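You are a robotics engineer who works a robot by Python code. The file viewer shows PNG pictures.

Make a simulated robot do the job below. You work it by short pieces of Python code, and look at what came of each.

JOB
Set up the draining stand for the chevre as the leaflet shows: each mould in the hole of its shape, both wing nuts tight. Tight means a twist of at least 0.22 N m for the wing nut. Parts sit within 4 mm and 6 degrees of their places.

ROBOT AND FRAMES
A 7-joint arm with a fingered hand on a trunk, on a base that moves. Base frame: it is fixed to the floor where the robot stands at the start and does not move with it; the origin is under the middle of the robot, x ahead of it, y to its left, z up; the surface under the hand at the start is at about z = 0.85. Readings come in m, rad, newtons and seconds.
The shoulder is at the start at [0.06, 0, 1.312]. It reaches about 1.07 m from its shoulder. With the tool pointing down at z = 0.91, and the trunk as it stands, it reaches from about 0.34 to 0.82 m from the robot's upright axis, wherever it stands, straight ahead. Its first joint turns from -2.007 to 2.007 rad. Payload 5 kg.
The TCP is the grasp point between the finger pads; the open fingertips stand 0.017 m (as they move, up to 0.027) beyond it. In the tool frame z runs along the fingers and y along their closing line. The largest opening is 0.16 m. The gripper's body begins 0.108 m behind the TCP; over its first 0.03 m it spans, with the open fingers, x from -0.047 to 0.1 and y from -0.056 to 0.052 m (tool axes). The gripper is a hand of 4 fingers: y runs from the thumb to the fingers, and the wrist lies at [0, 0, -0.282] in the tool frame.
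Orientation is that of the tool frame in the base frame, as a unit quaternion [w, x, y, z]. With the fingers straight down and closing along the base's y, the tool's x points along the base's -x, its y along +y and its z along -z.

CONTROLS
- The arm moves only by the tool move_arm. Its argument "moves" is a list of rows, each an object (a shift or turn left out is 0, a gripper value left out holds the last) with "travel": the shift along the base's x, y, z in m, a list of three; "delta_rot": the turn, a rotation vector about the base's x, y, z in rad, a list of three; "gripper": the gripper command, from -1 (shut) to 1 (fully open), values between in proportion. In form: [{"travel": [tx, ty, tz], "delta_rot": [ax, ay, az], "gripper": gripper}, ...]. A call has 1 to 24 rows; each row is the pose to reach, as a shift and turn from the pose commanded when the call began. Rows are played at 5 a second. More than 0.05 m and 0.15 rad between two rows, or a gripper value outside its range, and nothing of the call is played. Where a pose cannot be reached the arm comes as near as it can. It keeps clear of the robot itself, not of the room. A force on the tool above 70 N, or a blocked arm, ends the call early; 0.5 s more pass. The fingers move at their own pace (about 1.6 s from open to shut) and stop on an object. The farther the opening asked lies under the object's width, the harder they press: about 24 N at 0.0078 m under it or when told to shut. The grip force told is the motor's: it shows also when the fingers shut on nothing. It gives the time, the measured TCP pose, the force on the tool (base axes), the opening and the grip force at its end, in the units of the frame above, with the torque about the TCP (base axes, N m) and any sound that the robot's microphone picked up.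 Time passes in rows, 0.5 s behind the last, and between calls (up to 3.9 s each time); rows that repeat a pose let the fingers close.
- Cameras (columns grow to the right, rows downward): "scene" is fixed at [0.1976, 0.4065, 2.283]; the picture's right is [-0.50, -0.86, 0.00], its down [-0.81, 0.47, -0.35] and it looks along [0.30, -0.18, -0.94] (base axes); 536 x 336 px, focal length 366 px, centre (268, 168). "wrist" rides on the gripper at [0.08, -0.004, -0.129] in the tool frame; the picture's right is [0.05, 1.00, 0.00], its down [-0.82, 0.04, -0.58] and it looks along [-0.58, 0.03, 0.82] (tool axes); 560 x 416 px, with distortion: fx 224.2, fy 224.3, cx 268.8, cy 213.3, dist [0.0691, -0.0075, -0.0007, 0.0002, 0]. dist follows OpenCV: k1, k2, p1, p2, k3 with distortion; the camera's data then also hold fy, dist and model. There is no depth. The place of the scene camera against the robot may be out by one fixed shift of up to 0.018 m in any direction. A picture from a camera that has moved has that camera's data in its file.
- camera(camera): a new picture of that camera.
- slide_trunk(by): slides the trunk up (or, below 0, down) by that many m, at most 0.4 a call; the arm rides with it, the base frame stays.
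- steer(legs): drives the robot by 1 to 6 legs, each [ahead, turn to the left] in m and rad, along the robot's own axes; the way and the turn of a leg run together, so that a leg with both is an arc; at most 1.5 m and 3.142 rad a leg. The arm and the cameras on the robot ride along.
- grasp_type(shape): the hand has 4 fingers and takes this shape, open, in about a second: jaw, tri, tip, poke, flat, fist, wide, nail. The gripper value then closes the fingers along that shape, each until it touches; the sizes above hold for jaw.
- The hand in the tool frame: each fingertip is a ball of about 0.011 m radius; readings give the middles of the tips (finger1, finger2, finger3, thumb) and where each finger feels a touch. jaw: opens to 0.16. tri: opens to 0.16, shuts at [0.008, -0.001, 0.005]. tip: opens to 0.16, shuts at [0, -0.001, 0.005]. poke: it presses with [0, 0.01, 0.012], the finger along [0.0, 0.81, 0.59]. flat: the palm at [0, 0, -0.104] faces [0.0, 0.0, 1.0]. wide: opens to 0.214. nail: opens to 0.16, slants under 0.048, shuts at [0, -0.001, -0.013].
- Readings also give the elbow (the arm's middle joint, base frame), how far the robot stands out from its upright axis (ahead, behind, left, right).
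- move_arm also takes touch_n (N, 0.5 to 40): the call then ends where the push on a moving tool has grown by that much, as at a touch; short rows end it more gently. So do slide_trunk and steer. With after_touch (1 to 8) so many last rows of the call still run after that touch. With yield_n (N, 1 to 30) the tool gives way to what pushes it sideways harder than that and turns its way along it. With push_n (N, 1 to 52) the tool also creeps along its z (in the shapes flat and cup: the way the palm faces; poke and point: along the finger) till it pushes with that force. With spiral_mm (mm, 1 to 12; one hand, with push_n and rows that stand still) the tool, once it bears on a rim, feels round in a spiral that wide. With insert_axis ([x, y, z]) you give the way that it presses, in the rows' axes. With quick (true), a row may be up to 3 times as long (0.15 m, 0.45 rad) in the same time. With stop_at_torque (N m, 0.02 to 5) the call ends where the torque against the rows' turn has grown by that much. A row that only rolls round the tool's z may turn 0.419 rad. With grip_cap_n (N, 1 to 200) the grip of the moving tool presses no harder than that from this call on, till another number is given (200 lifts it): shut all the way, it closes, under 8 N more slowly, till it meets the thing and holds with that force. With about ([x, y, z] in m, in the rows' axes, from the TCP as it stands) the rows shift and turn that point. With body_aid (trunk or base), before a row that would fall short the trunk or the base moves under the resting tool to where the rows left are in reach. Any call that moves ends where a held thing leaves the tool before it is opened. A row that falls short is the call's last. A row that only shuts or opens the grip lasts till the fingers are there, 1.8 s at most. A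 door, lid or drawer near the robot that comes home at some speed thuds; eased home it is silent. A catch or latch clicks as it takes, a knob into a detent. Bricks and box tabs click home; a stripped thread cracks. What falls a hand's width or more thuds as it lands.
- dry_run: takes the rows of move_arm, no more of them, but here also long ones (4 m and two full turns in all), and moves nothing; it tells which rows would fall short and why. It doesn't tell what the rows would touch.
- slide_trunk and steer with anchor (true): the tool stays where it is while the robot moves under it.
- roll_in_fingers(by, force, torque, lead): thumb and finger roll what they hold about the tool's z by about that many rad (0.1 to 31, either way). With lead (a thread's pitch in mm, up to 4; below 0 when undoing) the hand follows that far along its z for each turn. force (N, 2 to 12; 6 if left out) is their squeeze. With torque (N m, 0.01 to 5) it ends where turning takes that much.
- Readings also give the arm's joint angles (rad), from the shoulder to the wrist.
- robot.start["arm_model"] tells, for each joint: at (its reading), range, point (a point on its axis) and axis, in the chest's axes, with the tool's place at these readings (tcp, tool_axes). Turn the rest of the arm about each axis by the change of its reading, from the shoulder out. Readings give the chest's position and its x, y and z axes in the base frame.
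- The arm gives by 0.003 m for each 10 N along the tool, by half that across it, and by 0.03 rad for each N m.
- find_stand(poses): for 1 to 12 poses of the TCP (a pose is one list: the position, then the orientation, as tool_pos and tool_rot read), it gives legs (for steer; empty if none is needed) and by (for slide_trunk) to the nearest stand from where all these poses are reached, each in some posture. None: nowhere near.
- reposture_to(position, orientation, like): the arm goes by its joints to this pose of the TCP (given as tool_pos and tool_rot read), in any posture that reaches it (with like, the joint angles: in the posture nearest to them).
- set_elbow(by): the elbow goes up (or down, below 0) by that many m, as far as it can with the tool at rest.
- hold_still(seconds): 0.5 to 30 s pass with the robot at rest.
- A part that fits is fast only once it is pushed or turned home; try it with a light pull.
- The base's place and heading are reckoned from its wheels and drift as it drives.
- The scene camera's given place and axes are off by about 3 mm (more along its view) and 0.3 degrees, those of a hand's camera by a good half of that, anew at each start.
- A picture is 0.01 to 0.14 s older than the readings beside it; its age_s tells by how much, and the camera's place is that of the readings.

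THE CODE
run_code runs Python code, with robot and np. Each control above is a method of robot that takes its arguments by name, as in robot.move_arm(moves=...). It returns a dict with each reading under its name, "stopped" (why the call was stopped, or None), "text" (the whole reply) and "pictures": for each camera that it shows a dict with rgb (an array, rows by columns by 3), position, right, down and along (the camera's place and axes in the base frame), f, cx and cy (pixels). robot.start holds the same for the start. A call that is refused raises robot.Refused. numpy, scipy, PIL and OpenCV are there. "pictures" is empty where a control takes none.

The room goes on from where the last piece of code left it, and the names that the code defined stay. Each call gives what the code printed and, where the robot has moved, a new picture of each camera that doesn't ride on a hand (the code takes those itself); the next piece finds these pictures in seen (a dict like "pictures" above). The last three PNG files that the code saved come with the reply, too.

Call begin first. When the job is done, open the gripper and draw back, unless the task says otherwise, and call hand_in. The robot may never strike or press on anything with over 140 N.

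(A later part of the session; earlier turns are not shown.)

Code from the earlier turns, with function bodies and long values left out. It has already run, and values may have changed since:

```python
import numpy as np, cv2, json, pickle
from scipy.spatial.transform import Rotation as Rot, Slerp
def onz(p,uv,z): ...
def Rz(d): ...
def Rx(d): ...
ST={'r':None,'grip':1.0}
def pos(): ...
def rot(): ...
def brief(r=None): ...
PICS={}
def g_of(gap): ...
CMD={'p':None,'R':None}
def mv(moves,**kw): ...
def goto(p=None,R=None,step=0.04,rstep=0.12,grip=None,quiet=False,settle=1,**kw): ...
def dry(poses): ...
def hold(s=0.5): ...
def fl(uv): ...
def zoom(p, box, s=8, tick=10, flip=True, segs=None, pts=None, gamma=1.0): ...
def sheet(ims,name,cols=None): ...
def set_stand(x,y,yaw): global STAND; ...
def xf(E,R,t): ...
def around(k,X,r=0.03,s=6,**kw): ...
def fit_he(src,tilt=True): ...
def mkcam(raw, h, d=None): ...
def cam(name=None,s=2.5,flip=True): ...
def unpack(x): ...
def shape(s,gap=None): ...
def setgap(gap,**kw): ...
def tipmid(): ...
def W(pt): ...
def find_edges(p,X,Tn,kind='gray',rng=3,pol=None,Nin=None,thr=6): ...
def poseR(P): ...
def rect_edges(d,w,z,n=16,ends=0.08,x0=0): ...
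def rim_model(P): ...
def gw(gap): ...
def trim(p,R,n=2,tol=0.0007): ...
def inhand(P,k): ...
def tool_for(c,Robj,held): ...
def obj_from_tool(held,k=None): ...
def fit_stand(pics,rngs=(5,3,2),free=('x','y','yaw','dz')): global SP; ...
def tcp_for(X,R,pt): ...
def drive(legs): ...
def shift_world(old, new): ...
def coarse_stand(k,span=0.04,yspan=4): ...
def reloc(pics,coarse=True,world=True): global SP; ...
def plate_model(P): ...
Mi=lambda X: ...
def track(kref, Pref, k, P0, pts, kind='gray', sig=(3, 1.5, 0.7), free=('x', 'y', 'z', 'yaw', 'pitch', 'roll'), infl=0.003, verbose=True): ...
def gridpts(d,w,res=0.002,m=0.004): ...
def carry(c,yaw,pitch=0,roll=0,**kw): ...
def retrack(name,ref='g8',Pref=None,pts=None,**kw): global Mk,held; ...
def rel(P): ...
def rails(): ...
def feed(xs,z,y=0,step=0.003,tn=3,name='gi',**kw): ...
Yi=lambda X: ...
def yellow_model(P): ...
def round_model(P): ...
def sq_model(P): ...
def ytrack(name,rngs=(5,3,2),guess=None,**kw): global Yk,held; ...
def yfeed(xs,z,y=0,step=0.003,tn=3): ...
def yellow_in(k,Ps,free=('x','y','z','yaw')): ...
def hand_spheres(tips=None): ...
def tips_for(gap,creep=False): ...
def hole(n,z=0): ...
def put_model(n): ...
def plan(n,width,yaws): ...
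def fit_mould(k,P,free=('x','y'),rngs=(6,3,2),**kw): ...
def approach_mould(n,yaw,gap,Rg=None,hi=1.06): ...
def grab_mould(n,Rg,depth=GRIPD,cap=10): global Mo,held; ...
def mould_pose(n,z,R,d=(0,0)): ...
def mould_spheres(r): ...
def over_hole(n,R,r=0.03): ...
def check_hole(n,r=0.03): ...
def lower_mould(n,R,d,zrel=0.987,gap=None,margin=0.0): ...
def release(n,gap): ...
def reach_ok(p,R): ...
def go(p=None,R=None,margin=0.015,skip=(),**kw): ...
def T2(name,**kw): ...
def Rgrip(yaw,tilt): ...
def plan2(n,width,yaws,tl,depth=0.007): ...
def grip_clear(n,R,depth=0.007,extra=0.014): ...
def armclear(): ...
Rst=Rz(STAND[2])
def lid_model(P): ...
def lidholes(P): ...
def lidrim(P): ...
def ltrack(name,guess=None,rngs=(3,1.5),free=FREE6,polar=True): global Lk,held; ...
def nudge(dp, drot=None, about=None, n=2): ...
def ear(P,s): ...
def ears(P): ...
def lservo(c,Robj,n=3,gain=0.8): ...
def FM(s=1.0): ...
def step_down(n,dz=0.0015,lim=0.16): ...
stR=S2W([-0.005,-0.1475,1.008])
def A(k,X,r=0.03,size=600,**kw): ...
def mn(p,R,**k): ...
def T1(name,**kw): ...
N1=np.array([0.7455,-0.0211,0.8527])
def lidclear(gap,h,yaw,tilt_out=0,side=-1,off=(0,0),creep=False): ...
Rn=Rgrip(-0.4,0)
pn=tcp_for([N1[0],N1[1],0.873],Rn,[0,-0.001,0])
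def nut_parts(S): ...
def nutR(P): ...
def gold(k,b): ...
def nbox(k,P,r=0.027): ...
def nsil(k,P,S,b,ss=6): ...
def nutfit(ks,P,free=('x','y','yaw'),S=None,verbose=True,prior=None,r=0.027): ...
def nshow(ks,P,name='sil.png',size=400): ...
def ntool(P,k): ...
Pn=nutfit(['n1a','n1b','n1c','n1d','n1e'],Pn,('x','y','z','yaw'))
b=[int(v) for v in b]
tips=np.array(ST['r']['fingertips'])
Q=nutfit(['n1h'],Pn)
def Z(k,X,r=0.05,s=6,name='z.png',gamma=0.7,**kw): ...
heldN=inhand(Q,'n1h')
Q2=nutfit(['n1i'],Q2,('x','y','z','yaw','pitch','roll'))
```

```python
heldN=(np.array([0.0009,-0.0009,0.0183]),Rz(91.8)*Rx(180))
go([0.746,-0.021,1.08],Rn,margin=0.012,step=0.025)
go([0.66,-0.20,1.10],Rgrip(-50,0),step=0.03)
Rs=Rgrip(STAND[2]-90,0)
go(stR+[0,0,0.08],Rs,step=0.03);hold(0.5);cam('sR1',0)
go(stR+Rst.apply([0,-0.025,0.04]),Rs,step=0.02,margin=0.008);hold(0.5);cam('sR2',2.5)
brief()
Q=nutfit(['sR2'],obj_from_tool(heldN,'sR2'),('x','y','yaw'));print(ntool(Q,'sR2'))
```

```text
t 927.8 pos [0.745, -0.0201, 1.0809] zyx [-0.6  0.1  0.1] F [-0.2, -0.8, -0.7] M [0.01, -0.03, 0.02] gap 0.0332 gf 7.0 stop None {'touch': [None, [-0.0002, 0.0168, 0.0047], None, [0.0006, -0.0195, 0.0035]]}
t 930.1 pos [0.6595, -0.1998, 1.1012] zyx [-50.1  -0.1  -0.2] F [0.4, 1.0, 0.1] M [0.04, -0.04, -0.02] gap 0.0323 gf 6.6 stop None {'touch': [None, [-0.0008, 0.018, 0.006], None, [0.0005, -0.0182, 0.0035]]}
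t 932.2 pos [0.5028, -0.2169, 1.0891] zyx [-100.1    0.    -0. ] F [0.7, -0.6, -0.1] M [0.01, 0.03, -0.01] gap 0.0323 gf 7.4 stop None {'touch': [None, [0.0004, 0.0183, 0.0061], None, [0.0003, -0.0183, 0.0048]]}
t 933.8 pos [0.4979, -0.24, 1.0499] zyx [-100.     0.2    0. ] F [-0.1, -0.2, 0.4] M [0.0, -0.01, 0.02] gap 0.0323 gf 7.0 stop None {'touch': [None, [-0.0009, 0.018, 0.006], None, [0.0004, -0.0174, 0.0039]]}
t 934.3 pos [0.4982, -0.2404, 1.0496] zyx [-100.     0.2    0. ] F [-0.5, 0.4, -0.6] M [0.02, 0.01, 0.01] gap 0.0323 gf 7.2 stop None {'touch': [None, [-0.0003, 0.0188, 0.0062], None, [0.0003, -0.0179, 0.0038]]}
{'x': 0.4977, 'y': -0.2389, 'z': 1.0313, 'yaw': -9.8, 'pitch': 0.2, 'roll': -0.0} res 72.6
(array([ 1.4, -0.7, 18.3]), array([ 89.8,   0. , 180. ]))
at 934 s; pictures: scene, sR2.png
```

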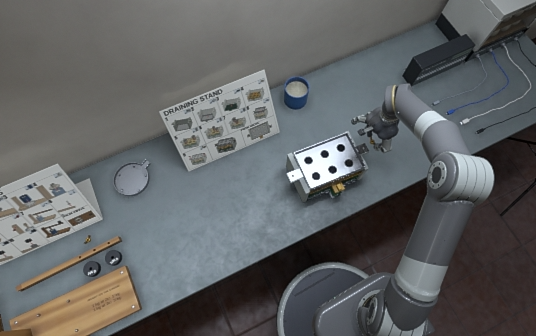

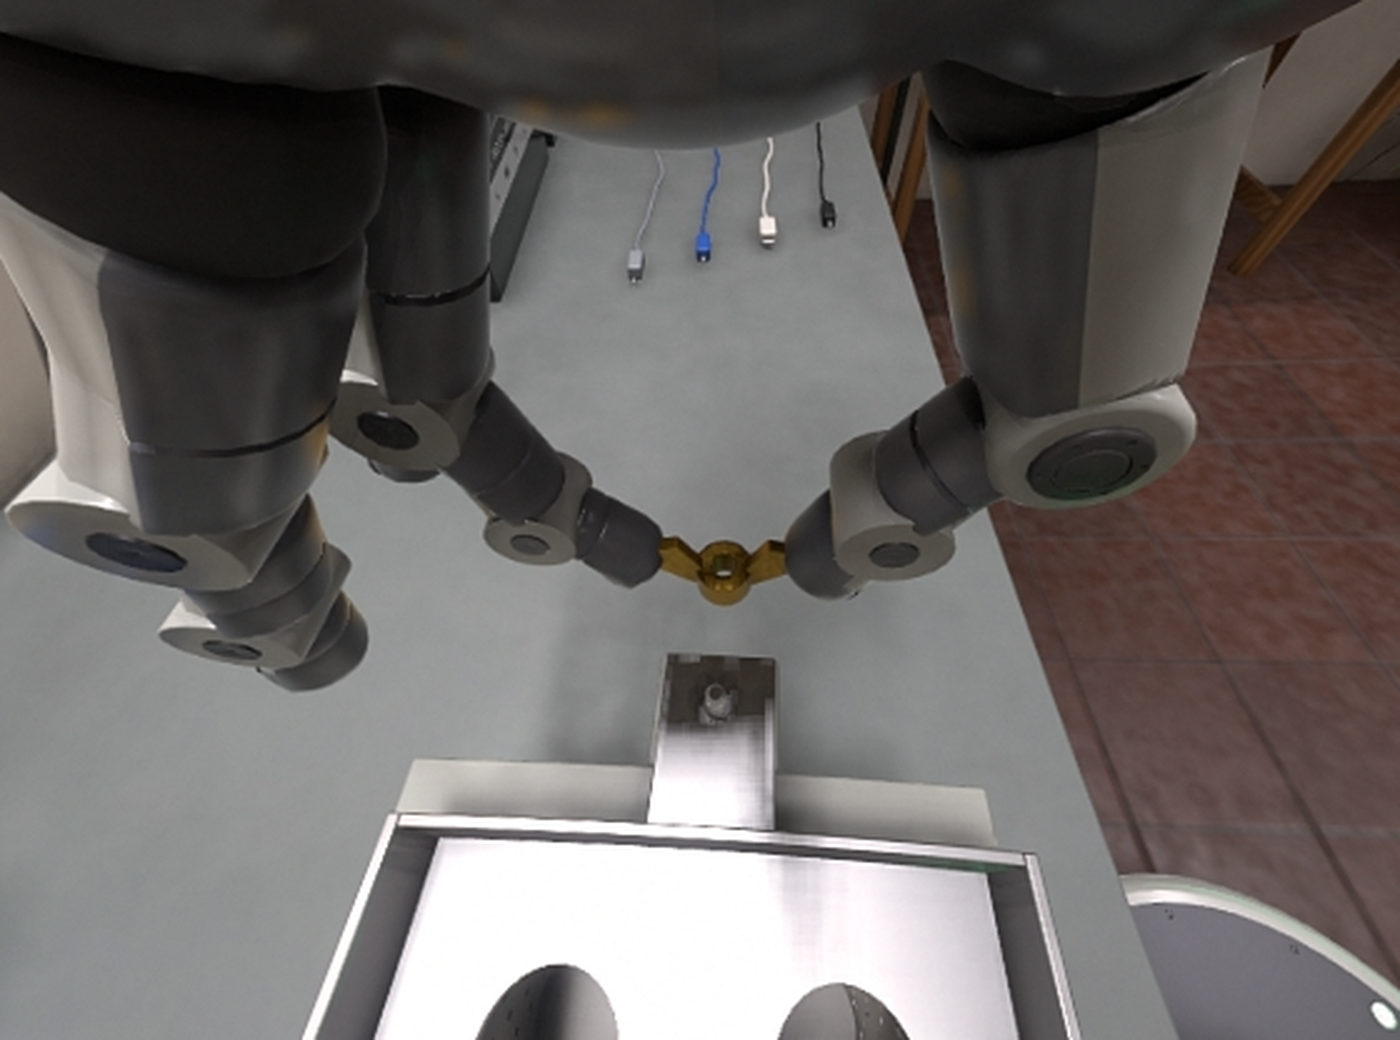

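```python
go(stR+Rst.apply([0,-0.06,0.04]),Rs,step=0.02,margin=0.008);hold(0.5);cam('sR3',0)
go(stR+Rst.apply([0,0.0,0.045]),Rs,step=0.02,margin=0.008);hold(0.5);cam('sR4',0)
ims=[Z(k,stR-[0,0,0.005],0.022,10,None,pts=[stR,stR-[0,0,0.014]]) for k in ['sR1','sR2','sR3','sR4']]
sheet(ims,'z.png',2)
Q=nutfit(['sR4'],obj_from_tool(heldN,'sR4'),('x','y','yaw'));print(ntool(Q,'sR4'))
Q=nutfit(['sR4'],Q,('x','y','yaw','pitch','roll'));print(ntool(Q,'sR4'))
nshow(['sR4'],Q,size=600)
```

```text
t 935.2 pos [0.4921, -0.2746, 1.0481] zyx [-100.     0.1    0.1] F [-0.4, -0.5, -0.6] M [0.0, 0.03, -0.02] gap 0.0323 gf 6.9 stop None {'touch': [None, [-0.0007, 0.0182, 0.0063], None, [-0.0005, -0.0193, 0.0036]]}
t 937.1 pos [0.5026, -0.2164, 1.0524] zyx [-100.    0.   -0.] F [0.4, -0.1, -0.4] M [0.03, -0.01, 0.01] gap 0.0323 gf 7.0 stop None {'touch': [None, [0.0001, 0.0178, 0.0058], None, [-0.0003, -0.0178, 0.0035]]}
{'x': 0.5026, 'y': -0.2147, 'z': 1.0341, 'yaw': -9.9, 'pitch': 0.2, 'roll': -0.0} res 72.2
(array([ 1.5, -0.2, 18.3]), array([ 89.9,   0. , 180. ]))
{'x': 0.502, 'y': -0.2148, 'z': 1.0341, 'yaw': -12.6, 'pitch': 4.2, 'roll': -1.4} res 69.2
(array([ 1.3, -0.8, 18.3]), array([ 92.6,  -4. , 178.6]))
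at 938 s; pictures: scene, z.png, sil.png
```

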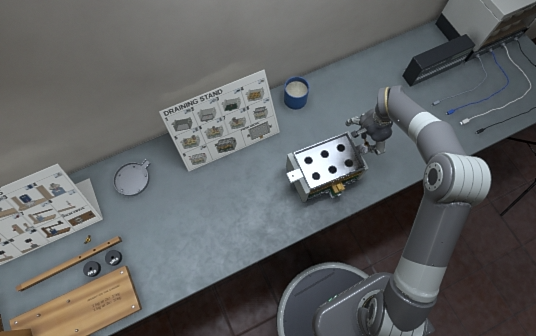

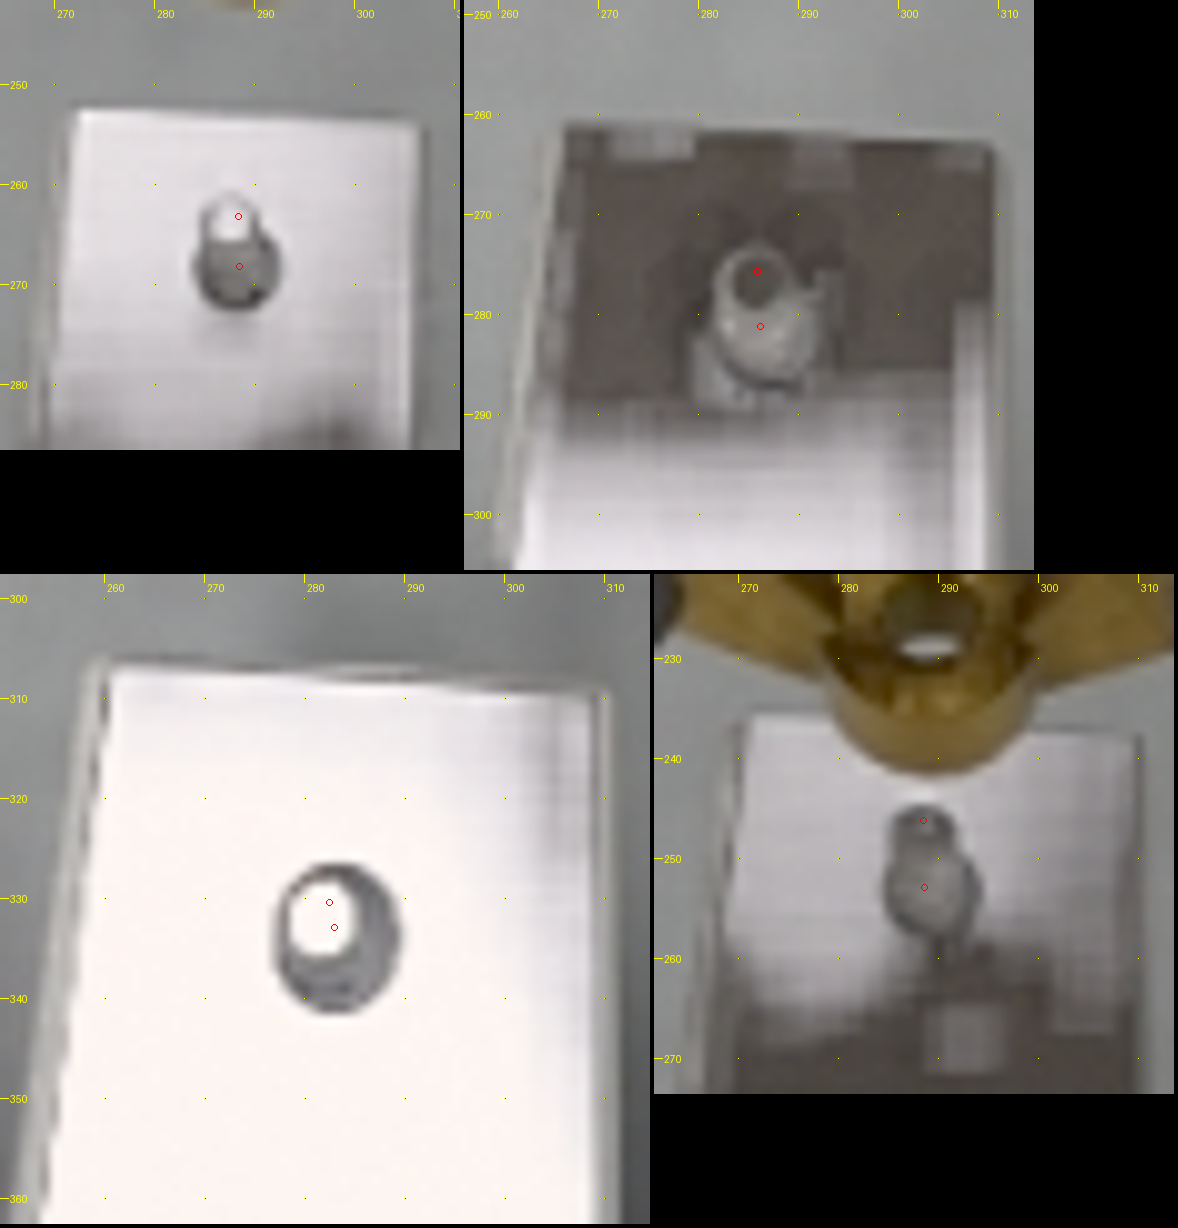

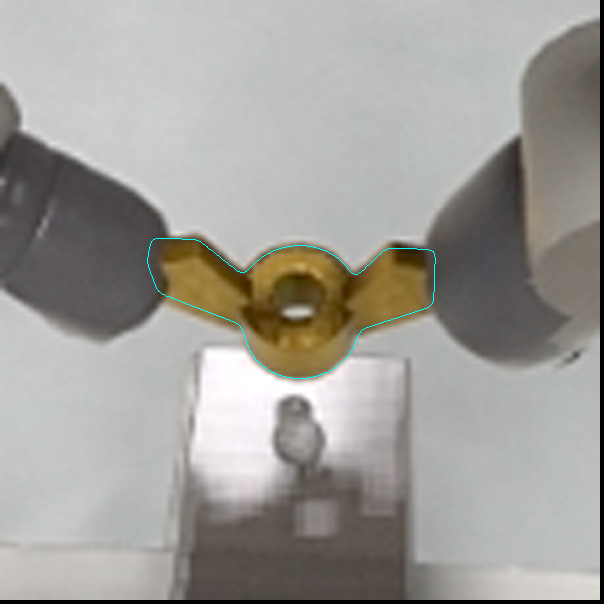

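```python
sR=T1('studR',sR1=(287.7,263.3),sR2=(286.0,276.8),sR3=(281.8,332.0),sR4=(288.4,246.8));print(sR-stR)
for k,uv in dict(sR1=(287.7,263.3),sR2=(286.0,276.8),sR3=(281.8,332.0),sR4=(288.4,246.8)).items():
    print(k,np.round(1000*Rst.inv().apply(onz(PICS[k],fl(np.array(uv)),1.008)-stR),1))
hR=T1('holeR',sR1=(288.2,268.3),sR3=(283.2,333.9),sR4=(289.4,253.3));print(hR-stR)
heldN=(np.array([0.0012,-0.0005,0.0183]),Rz(91.8)*Rx(180))
def nut_at(): return W(heldN[0])
def servo_nut(X,n=4,tol=0.0005):
    for i in range(n):
        hold(0.5);ps=[pos()];hold(0.5);ps.append(pos())
        e=np.array(X)-(np.mean(ps,0)+rot().apply(heldN[0]))
        print('err',np.round(e*1000,1))
        if np.abs(e[:2]).max()<tol and abs(e[2])<2*tol: break
        nudge(e*0.6)
    return e
tg=np.array([sR[0],sR[1],1.008])
p=tg+[0,0,0.007]-Rs.apply(heldN[0])
go(p,Rs,margin=0.002,step=0.005,skip=('studR',));servo_nut(tg+[0,0,0.007])
cam('sR5',0);Z('sR5',tg,0.035,10,pts=[tg,nut_at(),tg-[0,0,0.014]]);
```

```text
studR [ 0.5035 -0.2139  1.0095] [[-0.5, -0.4], [0.5, 0.3], [-0.2, -0.0], [0.2, 0.2]]
[0.0004 0.001  0.0015]
sR1 [0.7 0.2 0. ]
sR2 [-0.1  0.8  0. ]
sR3 [0.4 0.9 0. ]
sR4 [0.  0.5 0. ]
holeR [ 0.503  -0.2142  0.9952] [[-0.5, -0.2], [-0.0, 0.0], [0.6, 0.2]]
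[-0.0001  0.0007 -0.0128]
t 938.7 pos [0.5042, -0.2172, 1.0336] zyx [-100.1    0.2    0. ] F [-0.3, -0.5, 0.1] M [0.01, 0.06, -0.02] gap 0.0323 gf 6.4 stop None {'touch': [None, [-0.0002, 0.0175, 0.0057], None, [0.0003, -0.018, 0.0044]]}
err [-0.4  1.8 -0.7]
err [ 0.3 -0.4 -0.1]
at 941 s; pictures: scene, z.png
```

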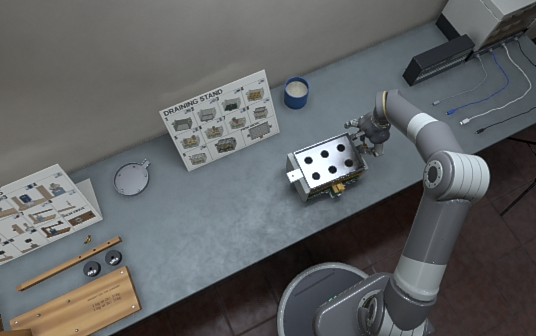

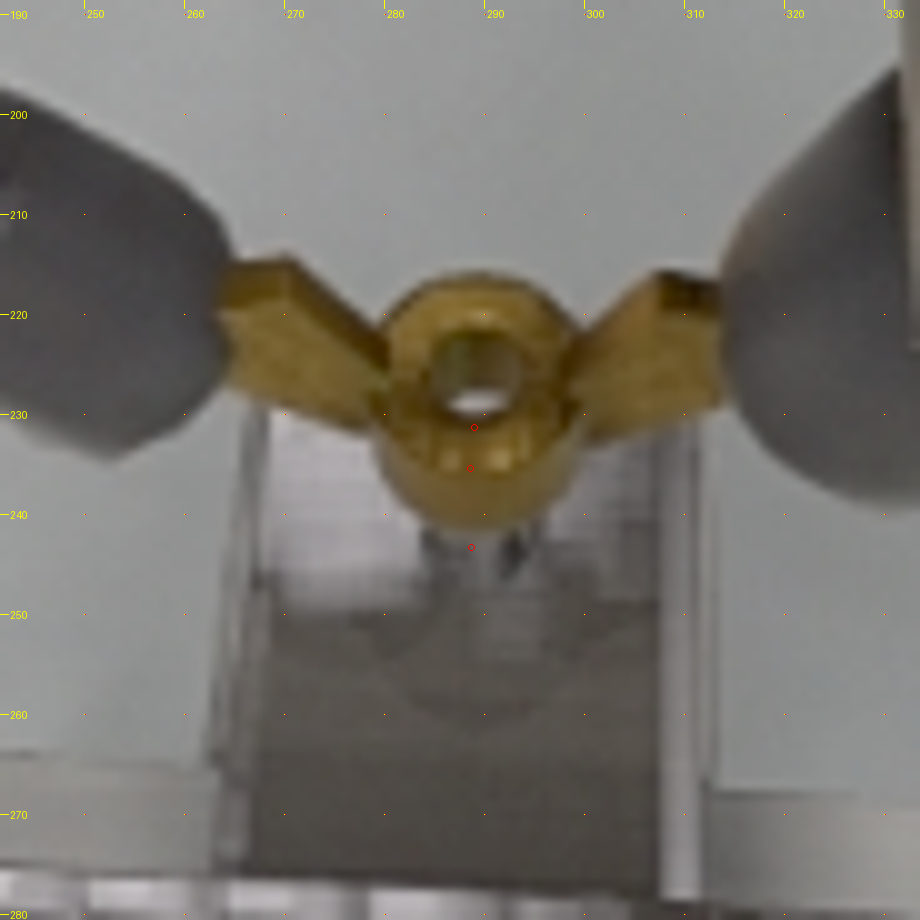

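```python
F0,M0=FM(2.0);print(F0,M0)
def nut_down(n,dz=0.001,lim=2.0,lat=True):
    for i in range(n):
        e=(tg-nut_at());e[2]=0
        nudge(np.array([0,0,-dz])+(np.clip(e*0.3,-0.0004,0.0004) if lat else 0))
        F,M=FM(1.0)
        print('nut-stud',np.round(1000*Rst.inv().apply(nut_at()-tg),1),'dF',np.round(F-F0,1),'dM',np.round(M-M0,3),'gap',ST['r']['finger_gap'],[k for k in ST['r'] if 'sound' in k or 'hear' in k])
        if F[2]-F0[2]>lim or np.hypot(*(F-F0)[:2])>2.5: return False
    return True
print(nut_down(4,0.0012));print(nut_down(8,0.0008))
cam('sR6',0);Z('sR6',tg,0.035,10,pts=[tg,nut_at(),tg-[0,0,0.014]]);print(ST['r']['text'])
```

```text
[ 0.5907  0.1051 -0.3   ] [-0.0278 -0.0151  0.01  ]
nut-stud [ 0.9 -1.1  7. ] dF [-0.5  0.3  0.2] dM [0.014 0.033 0.   ] gap 0.0321 []
nut-stud [-0.8 -0.4  4.2] dF [-0.6  0.4 -0.7] dM [0.021 0.054 0.02 ] gap 0.0321 []
nut-stud [-0.3 -1.5  3.8] dF [-0.3  0.1 -0.2] dM [ 0.035 -0.024  0.01 ] gap 0.0321 []
nut-stud [0.2 0.5 3.4] dF [-1.1  0.4  0.3] dM [ 0.021 -0.006  0.   ] gap 0.0321 []
True
nut-stud [-1.   1.   1.7] dF [-1.2 -0.  -0.9] dM [0.014 0.033 0.   ] gap 0.0321 []
nut-stud [0.1 0.9 1.6] dF [0.4 0.4 0.5] dM [ 0.056  0.03  -0.03 ] gap 0.0321 []
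nut-stud [-1.7  0.3 -0.1] dF [-0.2  0.1  0.1] dM [0.044 0.038 0.04 ] gap 0.0321 []
nut-stud [-0.4  0.3 -1.1] dF [-0.5 -0.2 -0.2] dM [ 0.021 -0.006 -0.01 ] gap 0.0321 []
nut-stud [-0.3  0.2 -1.4] dF [-0.3 -0.2  1.2] dM [0.03  0.005 0.01 ] gap 0.0321 []
nut-stud [ 0.  -1.9 -2.3] dF [-0.7 -0.  -0.5] dM [0.039 0.007 0.   ] gap 0.0321 []
nut-stud [ 0.8 -0.4 -1.3] dF [-0.3 -0.1  0.2] dM [ 0.018  0.013 -0.01 ] gap 0.0321 []
nut-stud [ 0.1  0.8 -2.9] dF [-1.  -0.9 -0.3] dM [0.028 0.015 0.01 ] gap 0.0321 []
True
t: 961.7
tool_pos: [0.5041, -0.2144, 1.0234]
tool_rot: [-0.001, 0.766, 0.643, -0.001]
force: [-0.5, -0.7, -0.6]
mean force: [0.08, 0.12, 0.1]
moment: [0.0, 0.0, 0.02]
finger_gap: 0.0321
grasp_force: 7.2
shape: tip
fingertips: [[0.0301, 0.0938, 0.0045], [-0.0006, 0.026, 0.0065], [-0.0304, 0.0954, 0.0044], [0.0001, -0.0289, 0.0044]]
touch: [-, [-0.0003, 0.0172, 0.0063], -, [0.0003, -0.0191, 0.0031]]
joint angles: [0.784, 0.77, 0.288, 1.613, -0.525, 0.935, -0.522]
elbow: [0.2326, -0.071, 1.5529]
trunk travel left (down, up): [-0.908, 0.082]
robot x, y, heading: [-0.0305, 0.1511, -0.071]
stands out: [0.671, 0.302, 0.345, 0.392]
chest position: [-0.0315, 0.1501, 1.2994]
chest axes: [[0.9975, -0.0706, -0.0001], [0.0706, 0.9975, 0.0001], [0.0001, -0.0001, 1.0]]
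at 962 s; pictures: scene, z.png
```

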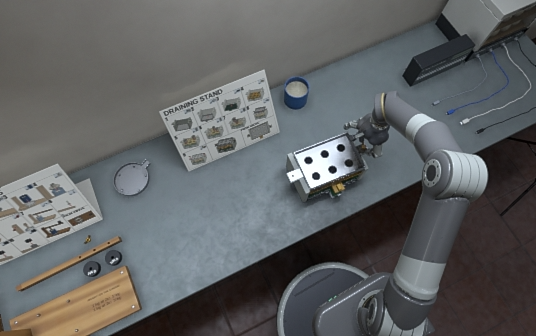

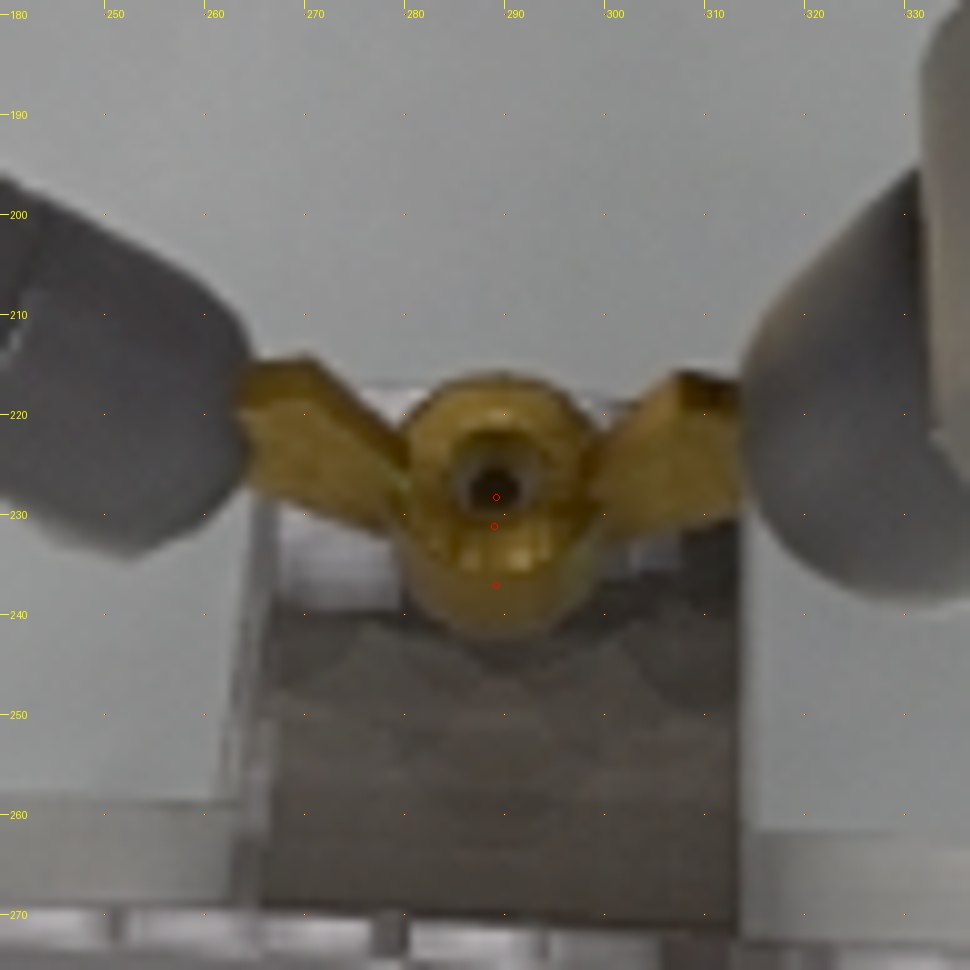

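```python
def FM(s=1.0,n=1):
    Fs=[];Ms=[]
    for i in range(n):
        r=hold(s);Fs.append(r['mean force'] if 'mean force' in r else r['force']);Ms.append(r['moment'])
    return Rst.inv().apply(np.mean(Fs,0)),Rst.inv().apply(np.mean(Ms,0))
F0=np.array([0,0,-0.2]);M0=np.zeros(3)
print(nut_down(10,0.0008,lim=1.8,lat=False))
cam('sR7',0);Z('sR7',tg,0.035,10,pts=[tg,nut_at(),tg-[0,0,0.014]]);print(ST['r']['text'])
```

```text
nut-stud [-0.5  0.8 -3.6] dF [-0.1 -0.1 -0.1] dM [-0.008 -0.012  0.02 ] gap 0.0321 []
nut-stud [-0.5  0.8 -3.6] dF [0.  0.3 0.2] dM [-0.004  0.02   0.03 ] gap 0.0321 []
nut-stud [-0.5  1.5 -5.9] dF [-0.4  0.3  0.6] dM [ 0.068 -0.039  0.01 ] gap 0.0321 []
nut-stud [-0.5  1.5 -6.2] dF [-0.3  0.4  2.3] dM [ 0.043 -0.013 -0.01 ] gap 0.0321 []
False
t: 967.8
tool_pos: [0.5035, -0.2136, 1.0201]
tool_rot: [0.0, 0.766, 0.643, 0.0]
force: [-0.6, 1.0, 1.2]
mean force: [-0.19, 0.39, 2.14]
moment: [0.04, -0.02, -0.01]
finger_gap: 0.0321
grasp_force: 7.4
shape: tip
fingertips: [[0.0301, 0.0938, 0.0045], [0.0003, 0.0251, 0.006], [-0.0304, 0.0954, 0.0044], [0.0001, -0.0289, 0.0044]]
touch: [-, [0.0003, 0.017, 0.0054], -, [0.0004, -0.0186, 0.0048]]
joint angles: [0.784, 0.775, 0.286, 1.611, -0.525, 0.929, -0.518]
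elbow: [0.2321, -0.0716, 1.5484]
trunk travel left (down, up): [-0.908, 0.082]
robot x, y, heading: [-0.0305, 0.1511, -0.069]
stands out: [0.671, 0.302, 0.345, 0.393]
chest position: [-0.0317, 0.1502, 1.2994]
chest axes: [[0.9975, -0.0706, 0.0001], [0.0706, 0.9975, 0.0], [-0.0001, 0.0, 1.0]]
at 968 s; pictures: scene, z.png
```

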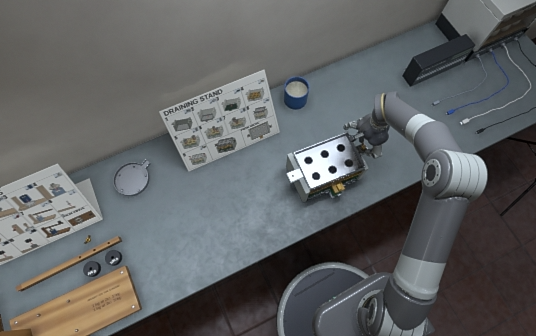

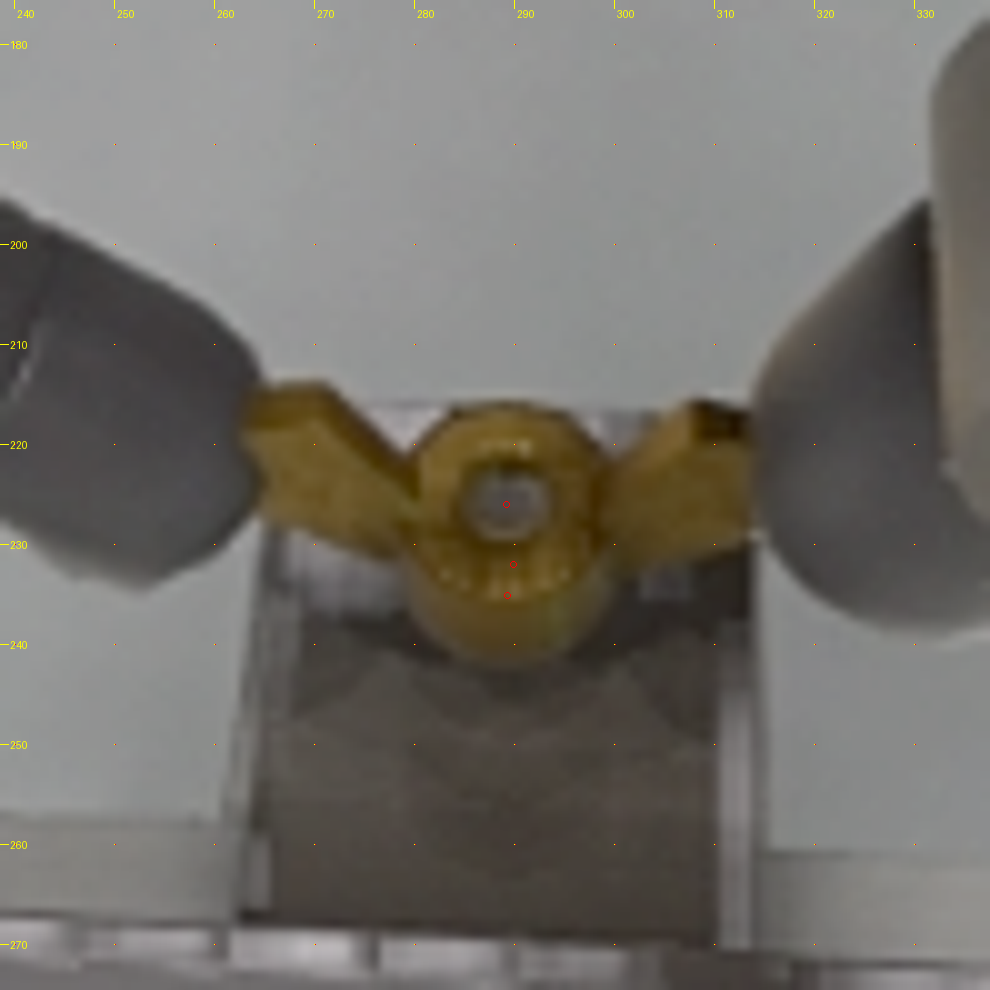

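```python
print(nut_down(1,0.0006,lim=5,lat=False))
ax=nut_at().copy()
for i in range(3):
    nudge([0,0,0],Rz(-10),about=ax);F,M=FM(0.6,2)
    print(round(rot().as_euler('ZYX',degrees=True)[0],1),np.round(1000*Rst.inv().apply(nut_at()-tg),1),np.round(F,1),np.round(M,3),ST['r']['finger_gap'],ST['r'].get('touch'),mn(pos(),rot(),skip=('studR',)))
cam('sR8',0);Z('sR8',tg,0.05,7,pts=[tg,nut_at(),tg-[0,0,0.014]]);print(ST['r']['text'])
```

```text
nut-stud [-0.1  1.8 -6.4] dF [ 0.3 -1.4  2.6] dM [0.032 0.046 0.02 ] gap 0.0329 []
True
70.0 [ 1.6  1.  -6.6] [-0.  -0.8  2.4] [0.008 0.012 0.05 ] 0.033 [None, [0.0, 0.0169, 0.0055], None, [0.0, -0.0195, 0.0046]] ('standearR', 0.0111)
60.0 [ 0.   0.7 -7.6] [ 2.3 -1.   2.3] [-0.017  0.007  0.01 ] 0.0334 [None, [0.0, 0.018, 0.0059], None, [-0.0007, -0.0179, 0.0036]] ('standearR', 0.0094)
50.2 [ 0.4  0.6 -7.3] [ 0.2 -0.   0.8] [-0.023 -0.014  0.01 ] 0.0335 [None, [0.0004, 0.0182, 0.0057], None, [-0.0003, -0.018, 0.0047]] ('lid', 0.0065)
t: 974.9
tool_pos: [0.5036, -0.2146, 1.019]
tool_rot: [0.0, 0.906, 0.424, -0.001]
force: [-0.1, 0.4, 0.7]
mean force: [0.01, -0.05, 1.05]
moment: [-0.02, -0.03, 0.03]
finger_gap: 0.0335
grasp_force: 6.9
shape: tip
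fingertips: [[0.0301, 0.0938, 0.0045], [-0.0004, 0.0261, 0.006], [-0.0304, 0.0954, 0.0044], [-0.0006, -0.0281, 0.0041]]
touch: [-, [0.0004, 0.0182, 0.0057], -, [-0.0003, -0.018, 0.0047]]
joint angles: [0.698, 0.761, 0.166, 1.613, -0.403, 0.913, -0.079]
elbow: [0.2426, -0.0535, 1.5524]
trunk travel left (down, up): [-0.908, 0.082]
robot x, y, heading: [-0.0305, 0.1511, -0.071]
stands out: [0.67, 0.302, 0.345, 0.422]
chest position: [-0.0316, 0.1501, 1.2994]
chest axes: [[0.9975, -0.0706, 0.0], [0.0706, 0.9975, 0.0001], [0.0, -0.0001, 1.0]]
at 975 s; pictures: scene, z.png
```

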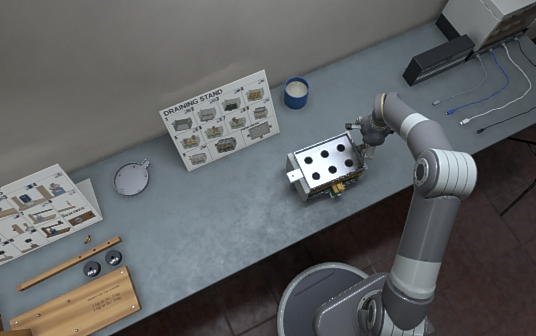

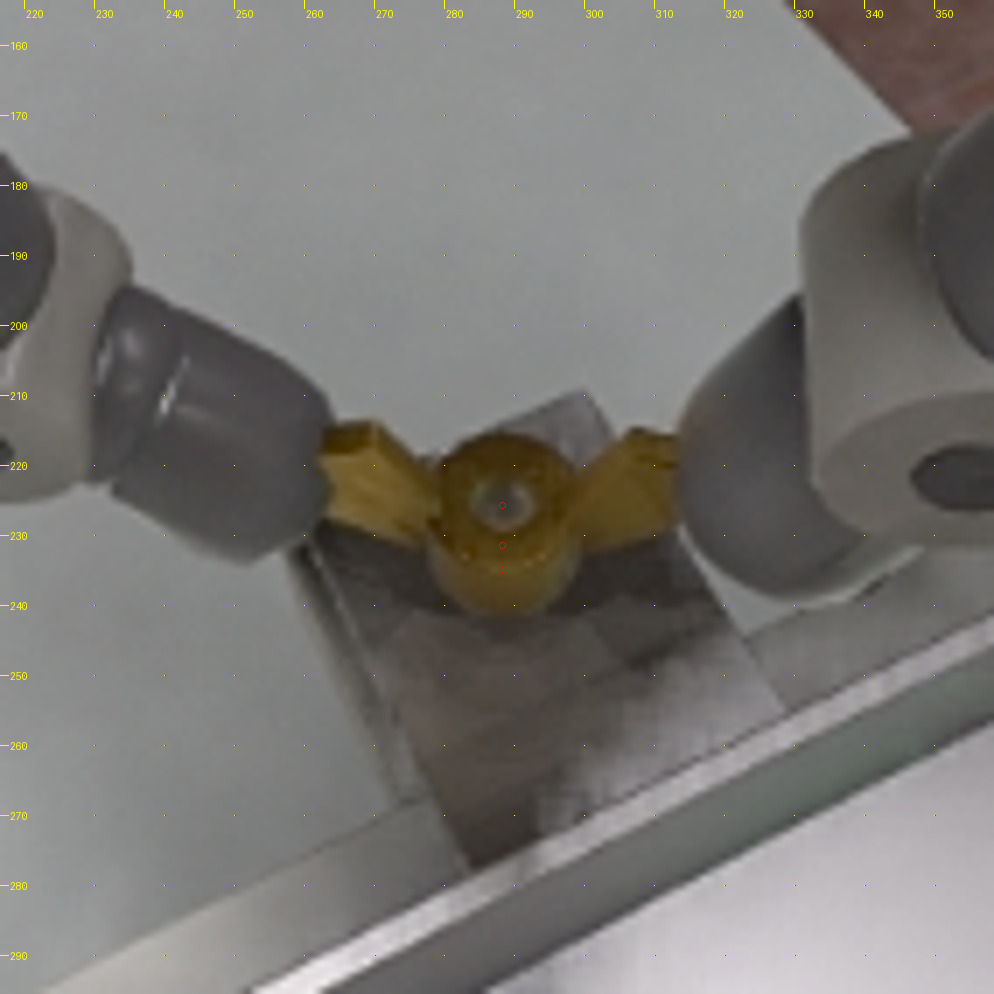

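```python
mv([{'gripper':g_of(0.041)}]*3);brief()
goto(CMD['p']+[0,0,0.022],step=0.008);hold(0.5);cam('r1',0)
Pr=dict(x=tg[0],y=tg[1],z=1.001,yaw=-40,pitch=0,roll=0)
go(stR+Rst.apply([0,-0.05,0.045]),Rs,margin=0.008);hold(0.5);cam('r2',0)
go(stR+Rst.apply([0,0.0,0.035]),Rs,margin=0.008);hold(0.5);cam('r3',0)
Pr=nutfit(['r1','r2','r3'],Pr,('x','y','z','yaw'))
Q=nutfit(['r1','r2','r3'],Pr,('x','y','z','yaw','pitch','roll'))
nshow(['r1','r2','r3'],Pr)
```

```text
t 976.6 pos [0.5031, -0.2145, 1.0192] zyx [-129.8    0.1   -0. ] F [-0.2, 0.0, -0.5] M [-0.01, 0.04, 0.04] gap 0.0411 gf 0.0 stop None {}
t 977.8 pos [0.5023, -0.2156, 1.0396] zyx [-129.8    0.2    0.1] F [0.2, 0.4, 0.3] M [-0.03, 0.0, 0.01] gap 0.0411 gf 0.1 stop None {}
t 979.9 pos [0.4948, -0.2638, 1.0532] zyx [-100.1    0.1    0.1] F [0.2, 0.1, -0.2] M [-0.04, 0.01, 0.01] gap 0.0412 gf 0.1 stop None {}
t 981.4 pos [0.5039, -0.216, 1.0426] zyx [-100.1    0.2    0. ] F [0.0, -0.1, 0.7] M [-0.02, 0.01, 0.01] gap 0.0412 gf 0.2 stop None {}
{'x': 0.5038, 'y': -0.214, 'z': 1.0003, 'yaw': -39.0, 'pitch': 0.0, 'roll': 0.0} res 96.3
{'x': 0.5036, 'y': -0.2142, 'z': 1.0004, 'yaw': -38.8, 'pitch': -0.3, 'roll': -1.9} res 94.3
at 982 s; pictures: scene, sil.png
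```

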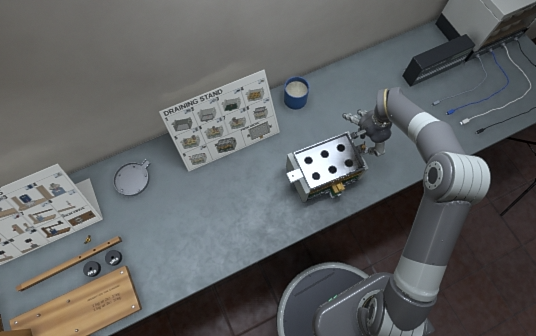

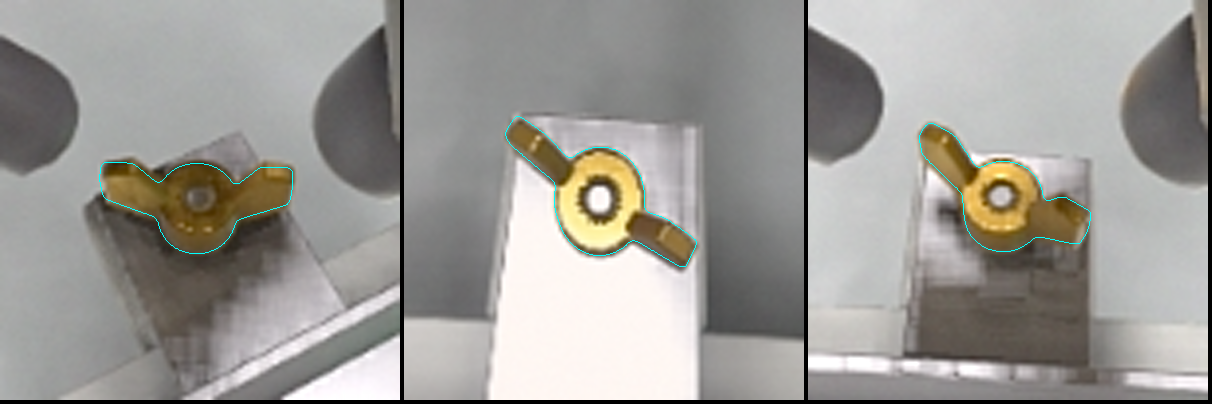

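```python
go(stR+Rst.apply([0,-0.01,0.06]),Rs,margin=0.008)
setgap(0.085);hold(0.5);tips=np.array(ST['r']['fingertips']);print(tips)
def Rtilt(yaw,tilt,side):
    return Rot.from_rotvec(Rst.apply([-side*np.radians(tilt),0,0]))*Rgrip(yaw,0)
Rp=Rtilt(STAND[2]-90,15,-1);print(Rp.apply([0,0,-1]))
cR=np.array([0.5037,-0.2141])
def ballp(c,th,z,rho=0.019): return np.array([c[0]+rho*np.cos(np.radians(th)),c[1]+rho*np.sin(np.radians(th)),z])
for z in (1.015,1.009):
    print(z,[mn(ballp(cR,th,z)-Rp.apply(tips[1]),Rp,tips=tips,skip=('studR',)) for th in range(0,360,45)])
print(dry([(ballp(cR,th,1.015)-Rp.apply(tips[1]),Rp) for th in range(0,360,45)]))
```

```text
t 982.6 pos [0.502, -0.227, 1.0656] zyx [-100.1    0.1    0.1] F [0.3, 0.2, 0.2] M [0.01, 0.05, -0.01] gap 0.0412 gf 0.0 stop None {}
[[ 0.0304  0.1249 -0.0155]
 [ 0.0002  0.0537  0.0059]
 [-0.0303  0.1195 -0.0101]
 [ 0.0001 -0.0556  0.0043]]
[-0.0453 -0.2548  0.9659]
1.015 [('standearR', 0.0112), ('lid', 0.008), ('lid', 0.0049), ('standearR', 0.0112), ('standearR', 0.0112), ('standearR', 0.0112), ('standearR', 0.0112), ('standearR', 0.0112)]
1.009 [('standearR', 0.0052), ('standR', 0.0052), ('lid', 0.0049), ('standearR', 0.0052), ('standearR', 0.0052), ('standearR', 0.0052), ('standearR', 0.0052), ('standearR', 0.0052)]
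every row is in reach
fingertips at the last pose, as now bent (base frame): [[0.592, -0.218, 1.043], [0.517, -0.228, 1.015], [0.576, -0.272, 1.023], [0.41, -0.21, 1.017]]
{'stopped': None, 'text': 'every row is in reach\nfingertips at the last pose, as now bent (base frame): [[0.592, -0.218, 1.043], [0.517, -0.228, 1.015], [0.576, -0.272, 1.023], [0.41, -0.21, 1.017]]', 'every row is in reach': '', 'fingertips at the last pose, as now bent (base frame)': [[0.592, -0.218, 1.043], [0.517, -0.228, 1.015], [0.576, -0.272, 1.023], [0.41, -0.21, 1.017]], 'pictures': {}}
at 984 s; pictures: scene
```

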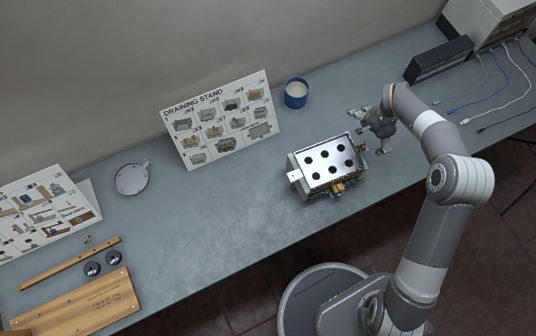

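```python
def ball_now(): return W(np.array(ST['r']['fingertips'])[1])
def polar(c):
    d=ball_now()[:2]-c;return round(np.linalg.norm(d)*1000,1),round(np.degrees(np.arctan2(d[1],d[0])),0),round(ball_now()[2],4)
def spin(c,th0,deg,z0,z1=None,rho=0.019,touch=4,stepdeg=15):
    z1=z0 if z1 is None else z1
    n=int(round(abs(deg)/stepdeg));p0=CMD['p'].copy()
    rows=[{'travel':(ballp(c,th0-deg*(i+1)/n,z0+(z1-z0)*(i+1)/n,rho)-Rp.apply(tip2)-p0).tolist()} for i in range(n)]
    r=mv(rows,touch_n=touch)
    print('spin',deg,'ball',polar(c),'F',r['force'],'touch',r.get('touch'),'stop',r['stopped'],[ (k,r[k]) for k in r if 'sound' in k or 'hear' in k])
    return r
tip2=tips[1].copy()
th=-129
go(ballp(cR,th,1.05)-Rp.apply(tip2),Rp,margin=0.008);trim(CMD['p'],Rp)
go(ballp(cR,th,1.0155)-Rp.apply(tip2),Rp,margin=0.003,step=0.006,touch_n=3,skip=('studR',));print(polar(cR))
cam('p0',0)
r=spin(cR,th,180,1.0155);th-=180
cam('p1',0)
sheet([Z(k,tg,0.05,6,None) for k in ('p0','p1')],'z.png',2);print(r['text'])
```

```text
t 985.5 pos [0.44, -0.2218, 1.0549] zyx [-99.5  -2.7  14.9] F [-0.2, 0.4, -1.1] M [0.0, -0.02, 0.01] gap 0.0843 gf 0.0 stop None {}
t 989.3 pos [0.4403, -0.2209, 1.0211] zyx [-100.    -2.4   14.6] F [0.1, 0.1, -0.3] M [0.01, 0.02, 0.0] gap 0.0843 gf 0.0 stop None {}
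(np.float64(17.9), np.float64(-125.0), np.float64(1.0153))
spin 180 ball (np.float64(18.9), np.float64(150.0), np.float64(1.0161)) F [0.4, -0.4, 0.2] touch None stop stopped in row 7: the force on the tool changed by as much as was asked; the commanded pose now lies on the row's line, as far along as the tool got []
t: 991.3
tool_pos: [0.4342, -0.1966, 1.0215]
tool_rot: [-0.082, 0.762, 0.634, 0.102]
force: [0.4, -0.4, 0.2]
moment: [0.0, -0.02, -0.02]
finger_gap: 0.0842
grasp_force: 0.0
shape: tip
fingertips: [[0.0304, 0.1249, -0.0155], [0.0002, 0.0537, 0.0059], [-0.0303, 0.1195, -0.0101], [0.0001, -0.0556, 0.0043]]
joint angles: [1.033, 0.752, 0.387, 1.714, -0.33, 1.011, -0.838]
elbow: [0.1724, -0.1103, 1.5585]
joints allow a turn about the tool's z of: [5.585, -2.618]
trunk travel left (down, up): [-0.908, 0.082]
robot x, y, heading: [-0.0305, 0.1511, -0.069]
stands out: [0.632, 0.302, 0.345, 0.443]
chest position: [-0.0312, 0.1509, 1.2989]
chest axes: [[0.9975, -0.0703, -0.0002], [0.0703, 0.9975, 0.0], [0.0002, 0.0, 1.0]]
stopped in row 7: the force on the tool changed by as much as was asked; the commanded pose now lies on the row's line, as far along as the tool got
at 991 s; pictures: scene, z.png
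```

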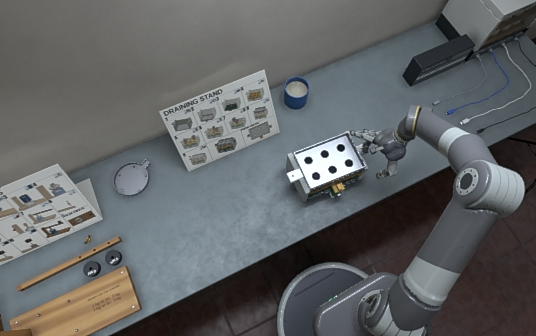

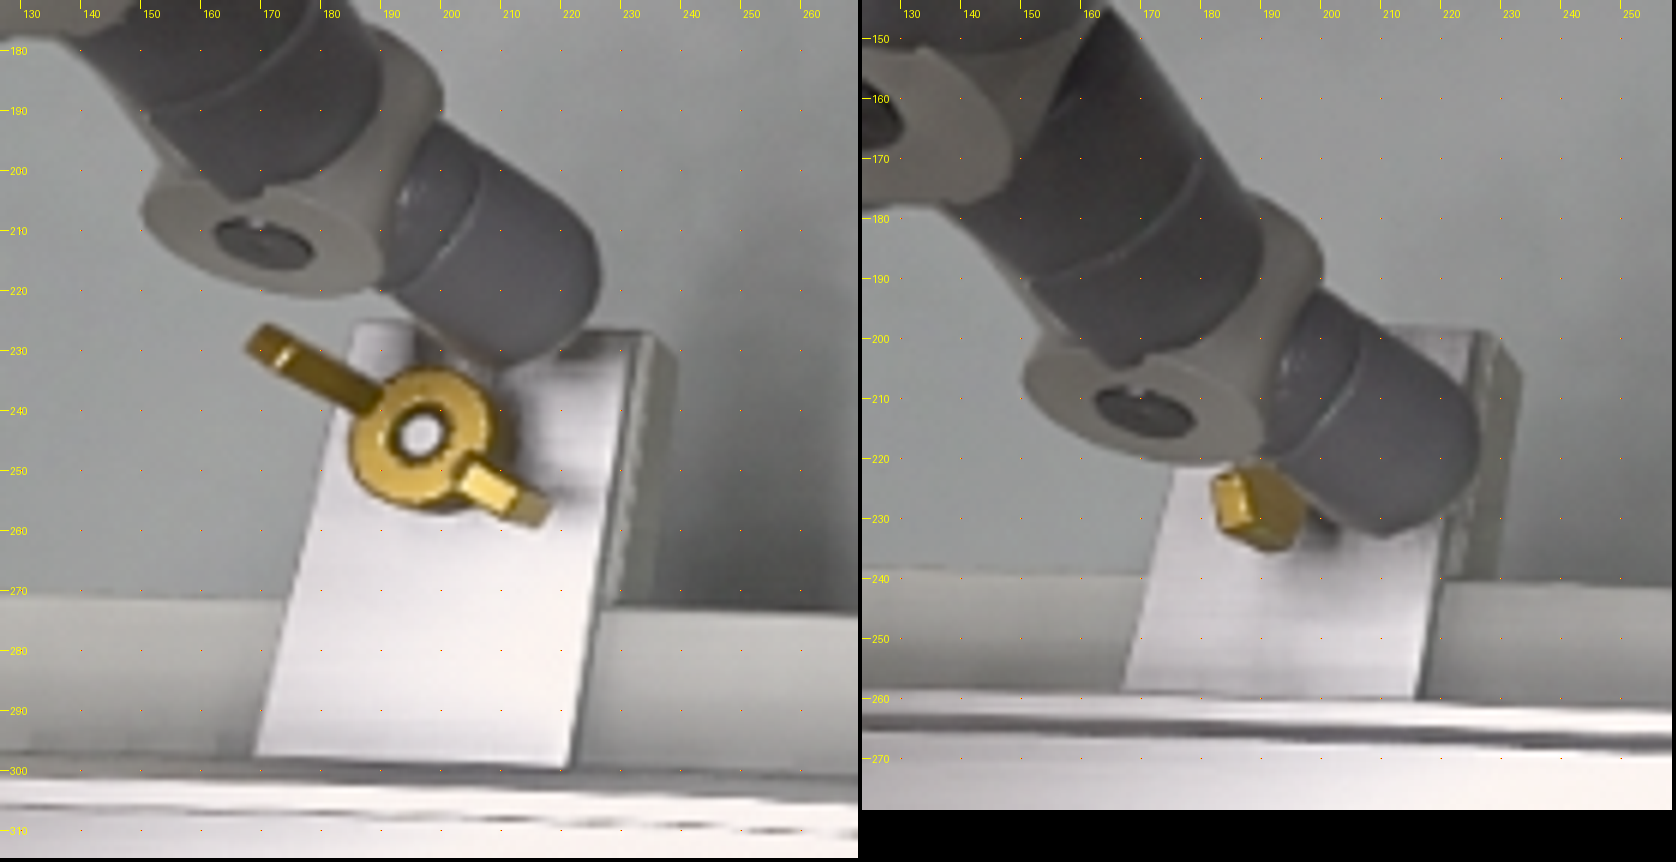

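```python
th=150
for i in range(8):
    r=spin(cR,th,20,1.0155,stepdeg=10,touch=5)
    if r['stopped']:
        th=polar(cR)[1];break
    th-=20
cam('p2',0);Z('p2',tg,0.05,6);print(th)
```

```text
spin 20 ball (np.float64(22.6), np.float64(140.0), np.float64(1.0182)) F [-2.4, -1.8, 1.8] touch [None, [0.0016, 0.0647, 0.0021], None, None] stop None []
spin 20 ball (np.float64(20.7), np.float64(124.0), np.float64(1.0175)) F [-4.0, -1.2, 1.3] touch [None, [-0.0008, 0.0663, 0.0022], None, None] stop None []
spin 20 ball (np.float64(21.0), np.float64(93.0), np.float64(1.0176)) F [-2.4, 1.3, 0.5] touch [None, [-0.0078, 0.0644, 0.0007], None, None] stop None []
spin 20 ball (np.float64(20.9), np.float64(72.0), np.float64(1.0164)) F [-1.1, 1.7, 2.2] touch [None, [-0.0102, 0.0619, 0.0019], None, None] stop None []
spin 20 ball (np.float64(19.8), np.float64(57.0), np.float64(1.0177)) F [-1.7, 2.4, 1.4] touch [None, [-0.0091, 0.0587, 0.001], None, None] stop None []
spin 20 ball (np.float64(17.2), np.float64(33.0), np.float64(1.0157)) F [-0.8, 1.3, 1.4] touch [None, [-0.0093, 0.0563, 0.0011], None, None] stop None []
spin 20 ball (np.float64(18.1), np.float64(19.0), np.float64(1.0168)) F [0.0, 1.7, 0.7] touch [None, [-0.009, 0.0524, 0.0024], None, None] stop None []
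spin 20 ball (np.float64(18.2), np.float64(-8.0), np.float64(1.0162)) F [0.1, 3.3, -0.7] touch [None, [-0.0073, 0.0513, 0.0029], None, None] stop None []
-10
at 998 s; pictures: scene, z.png
```

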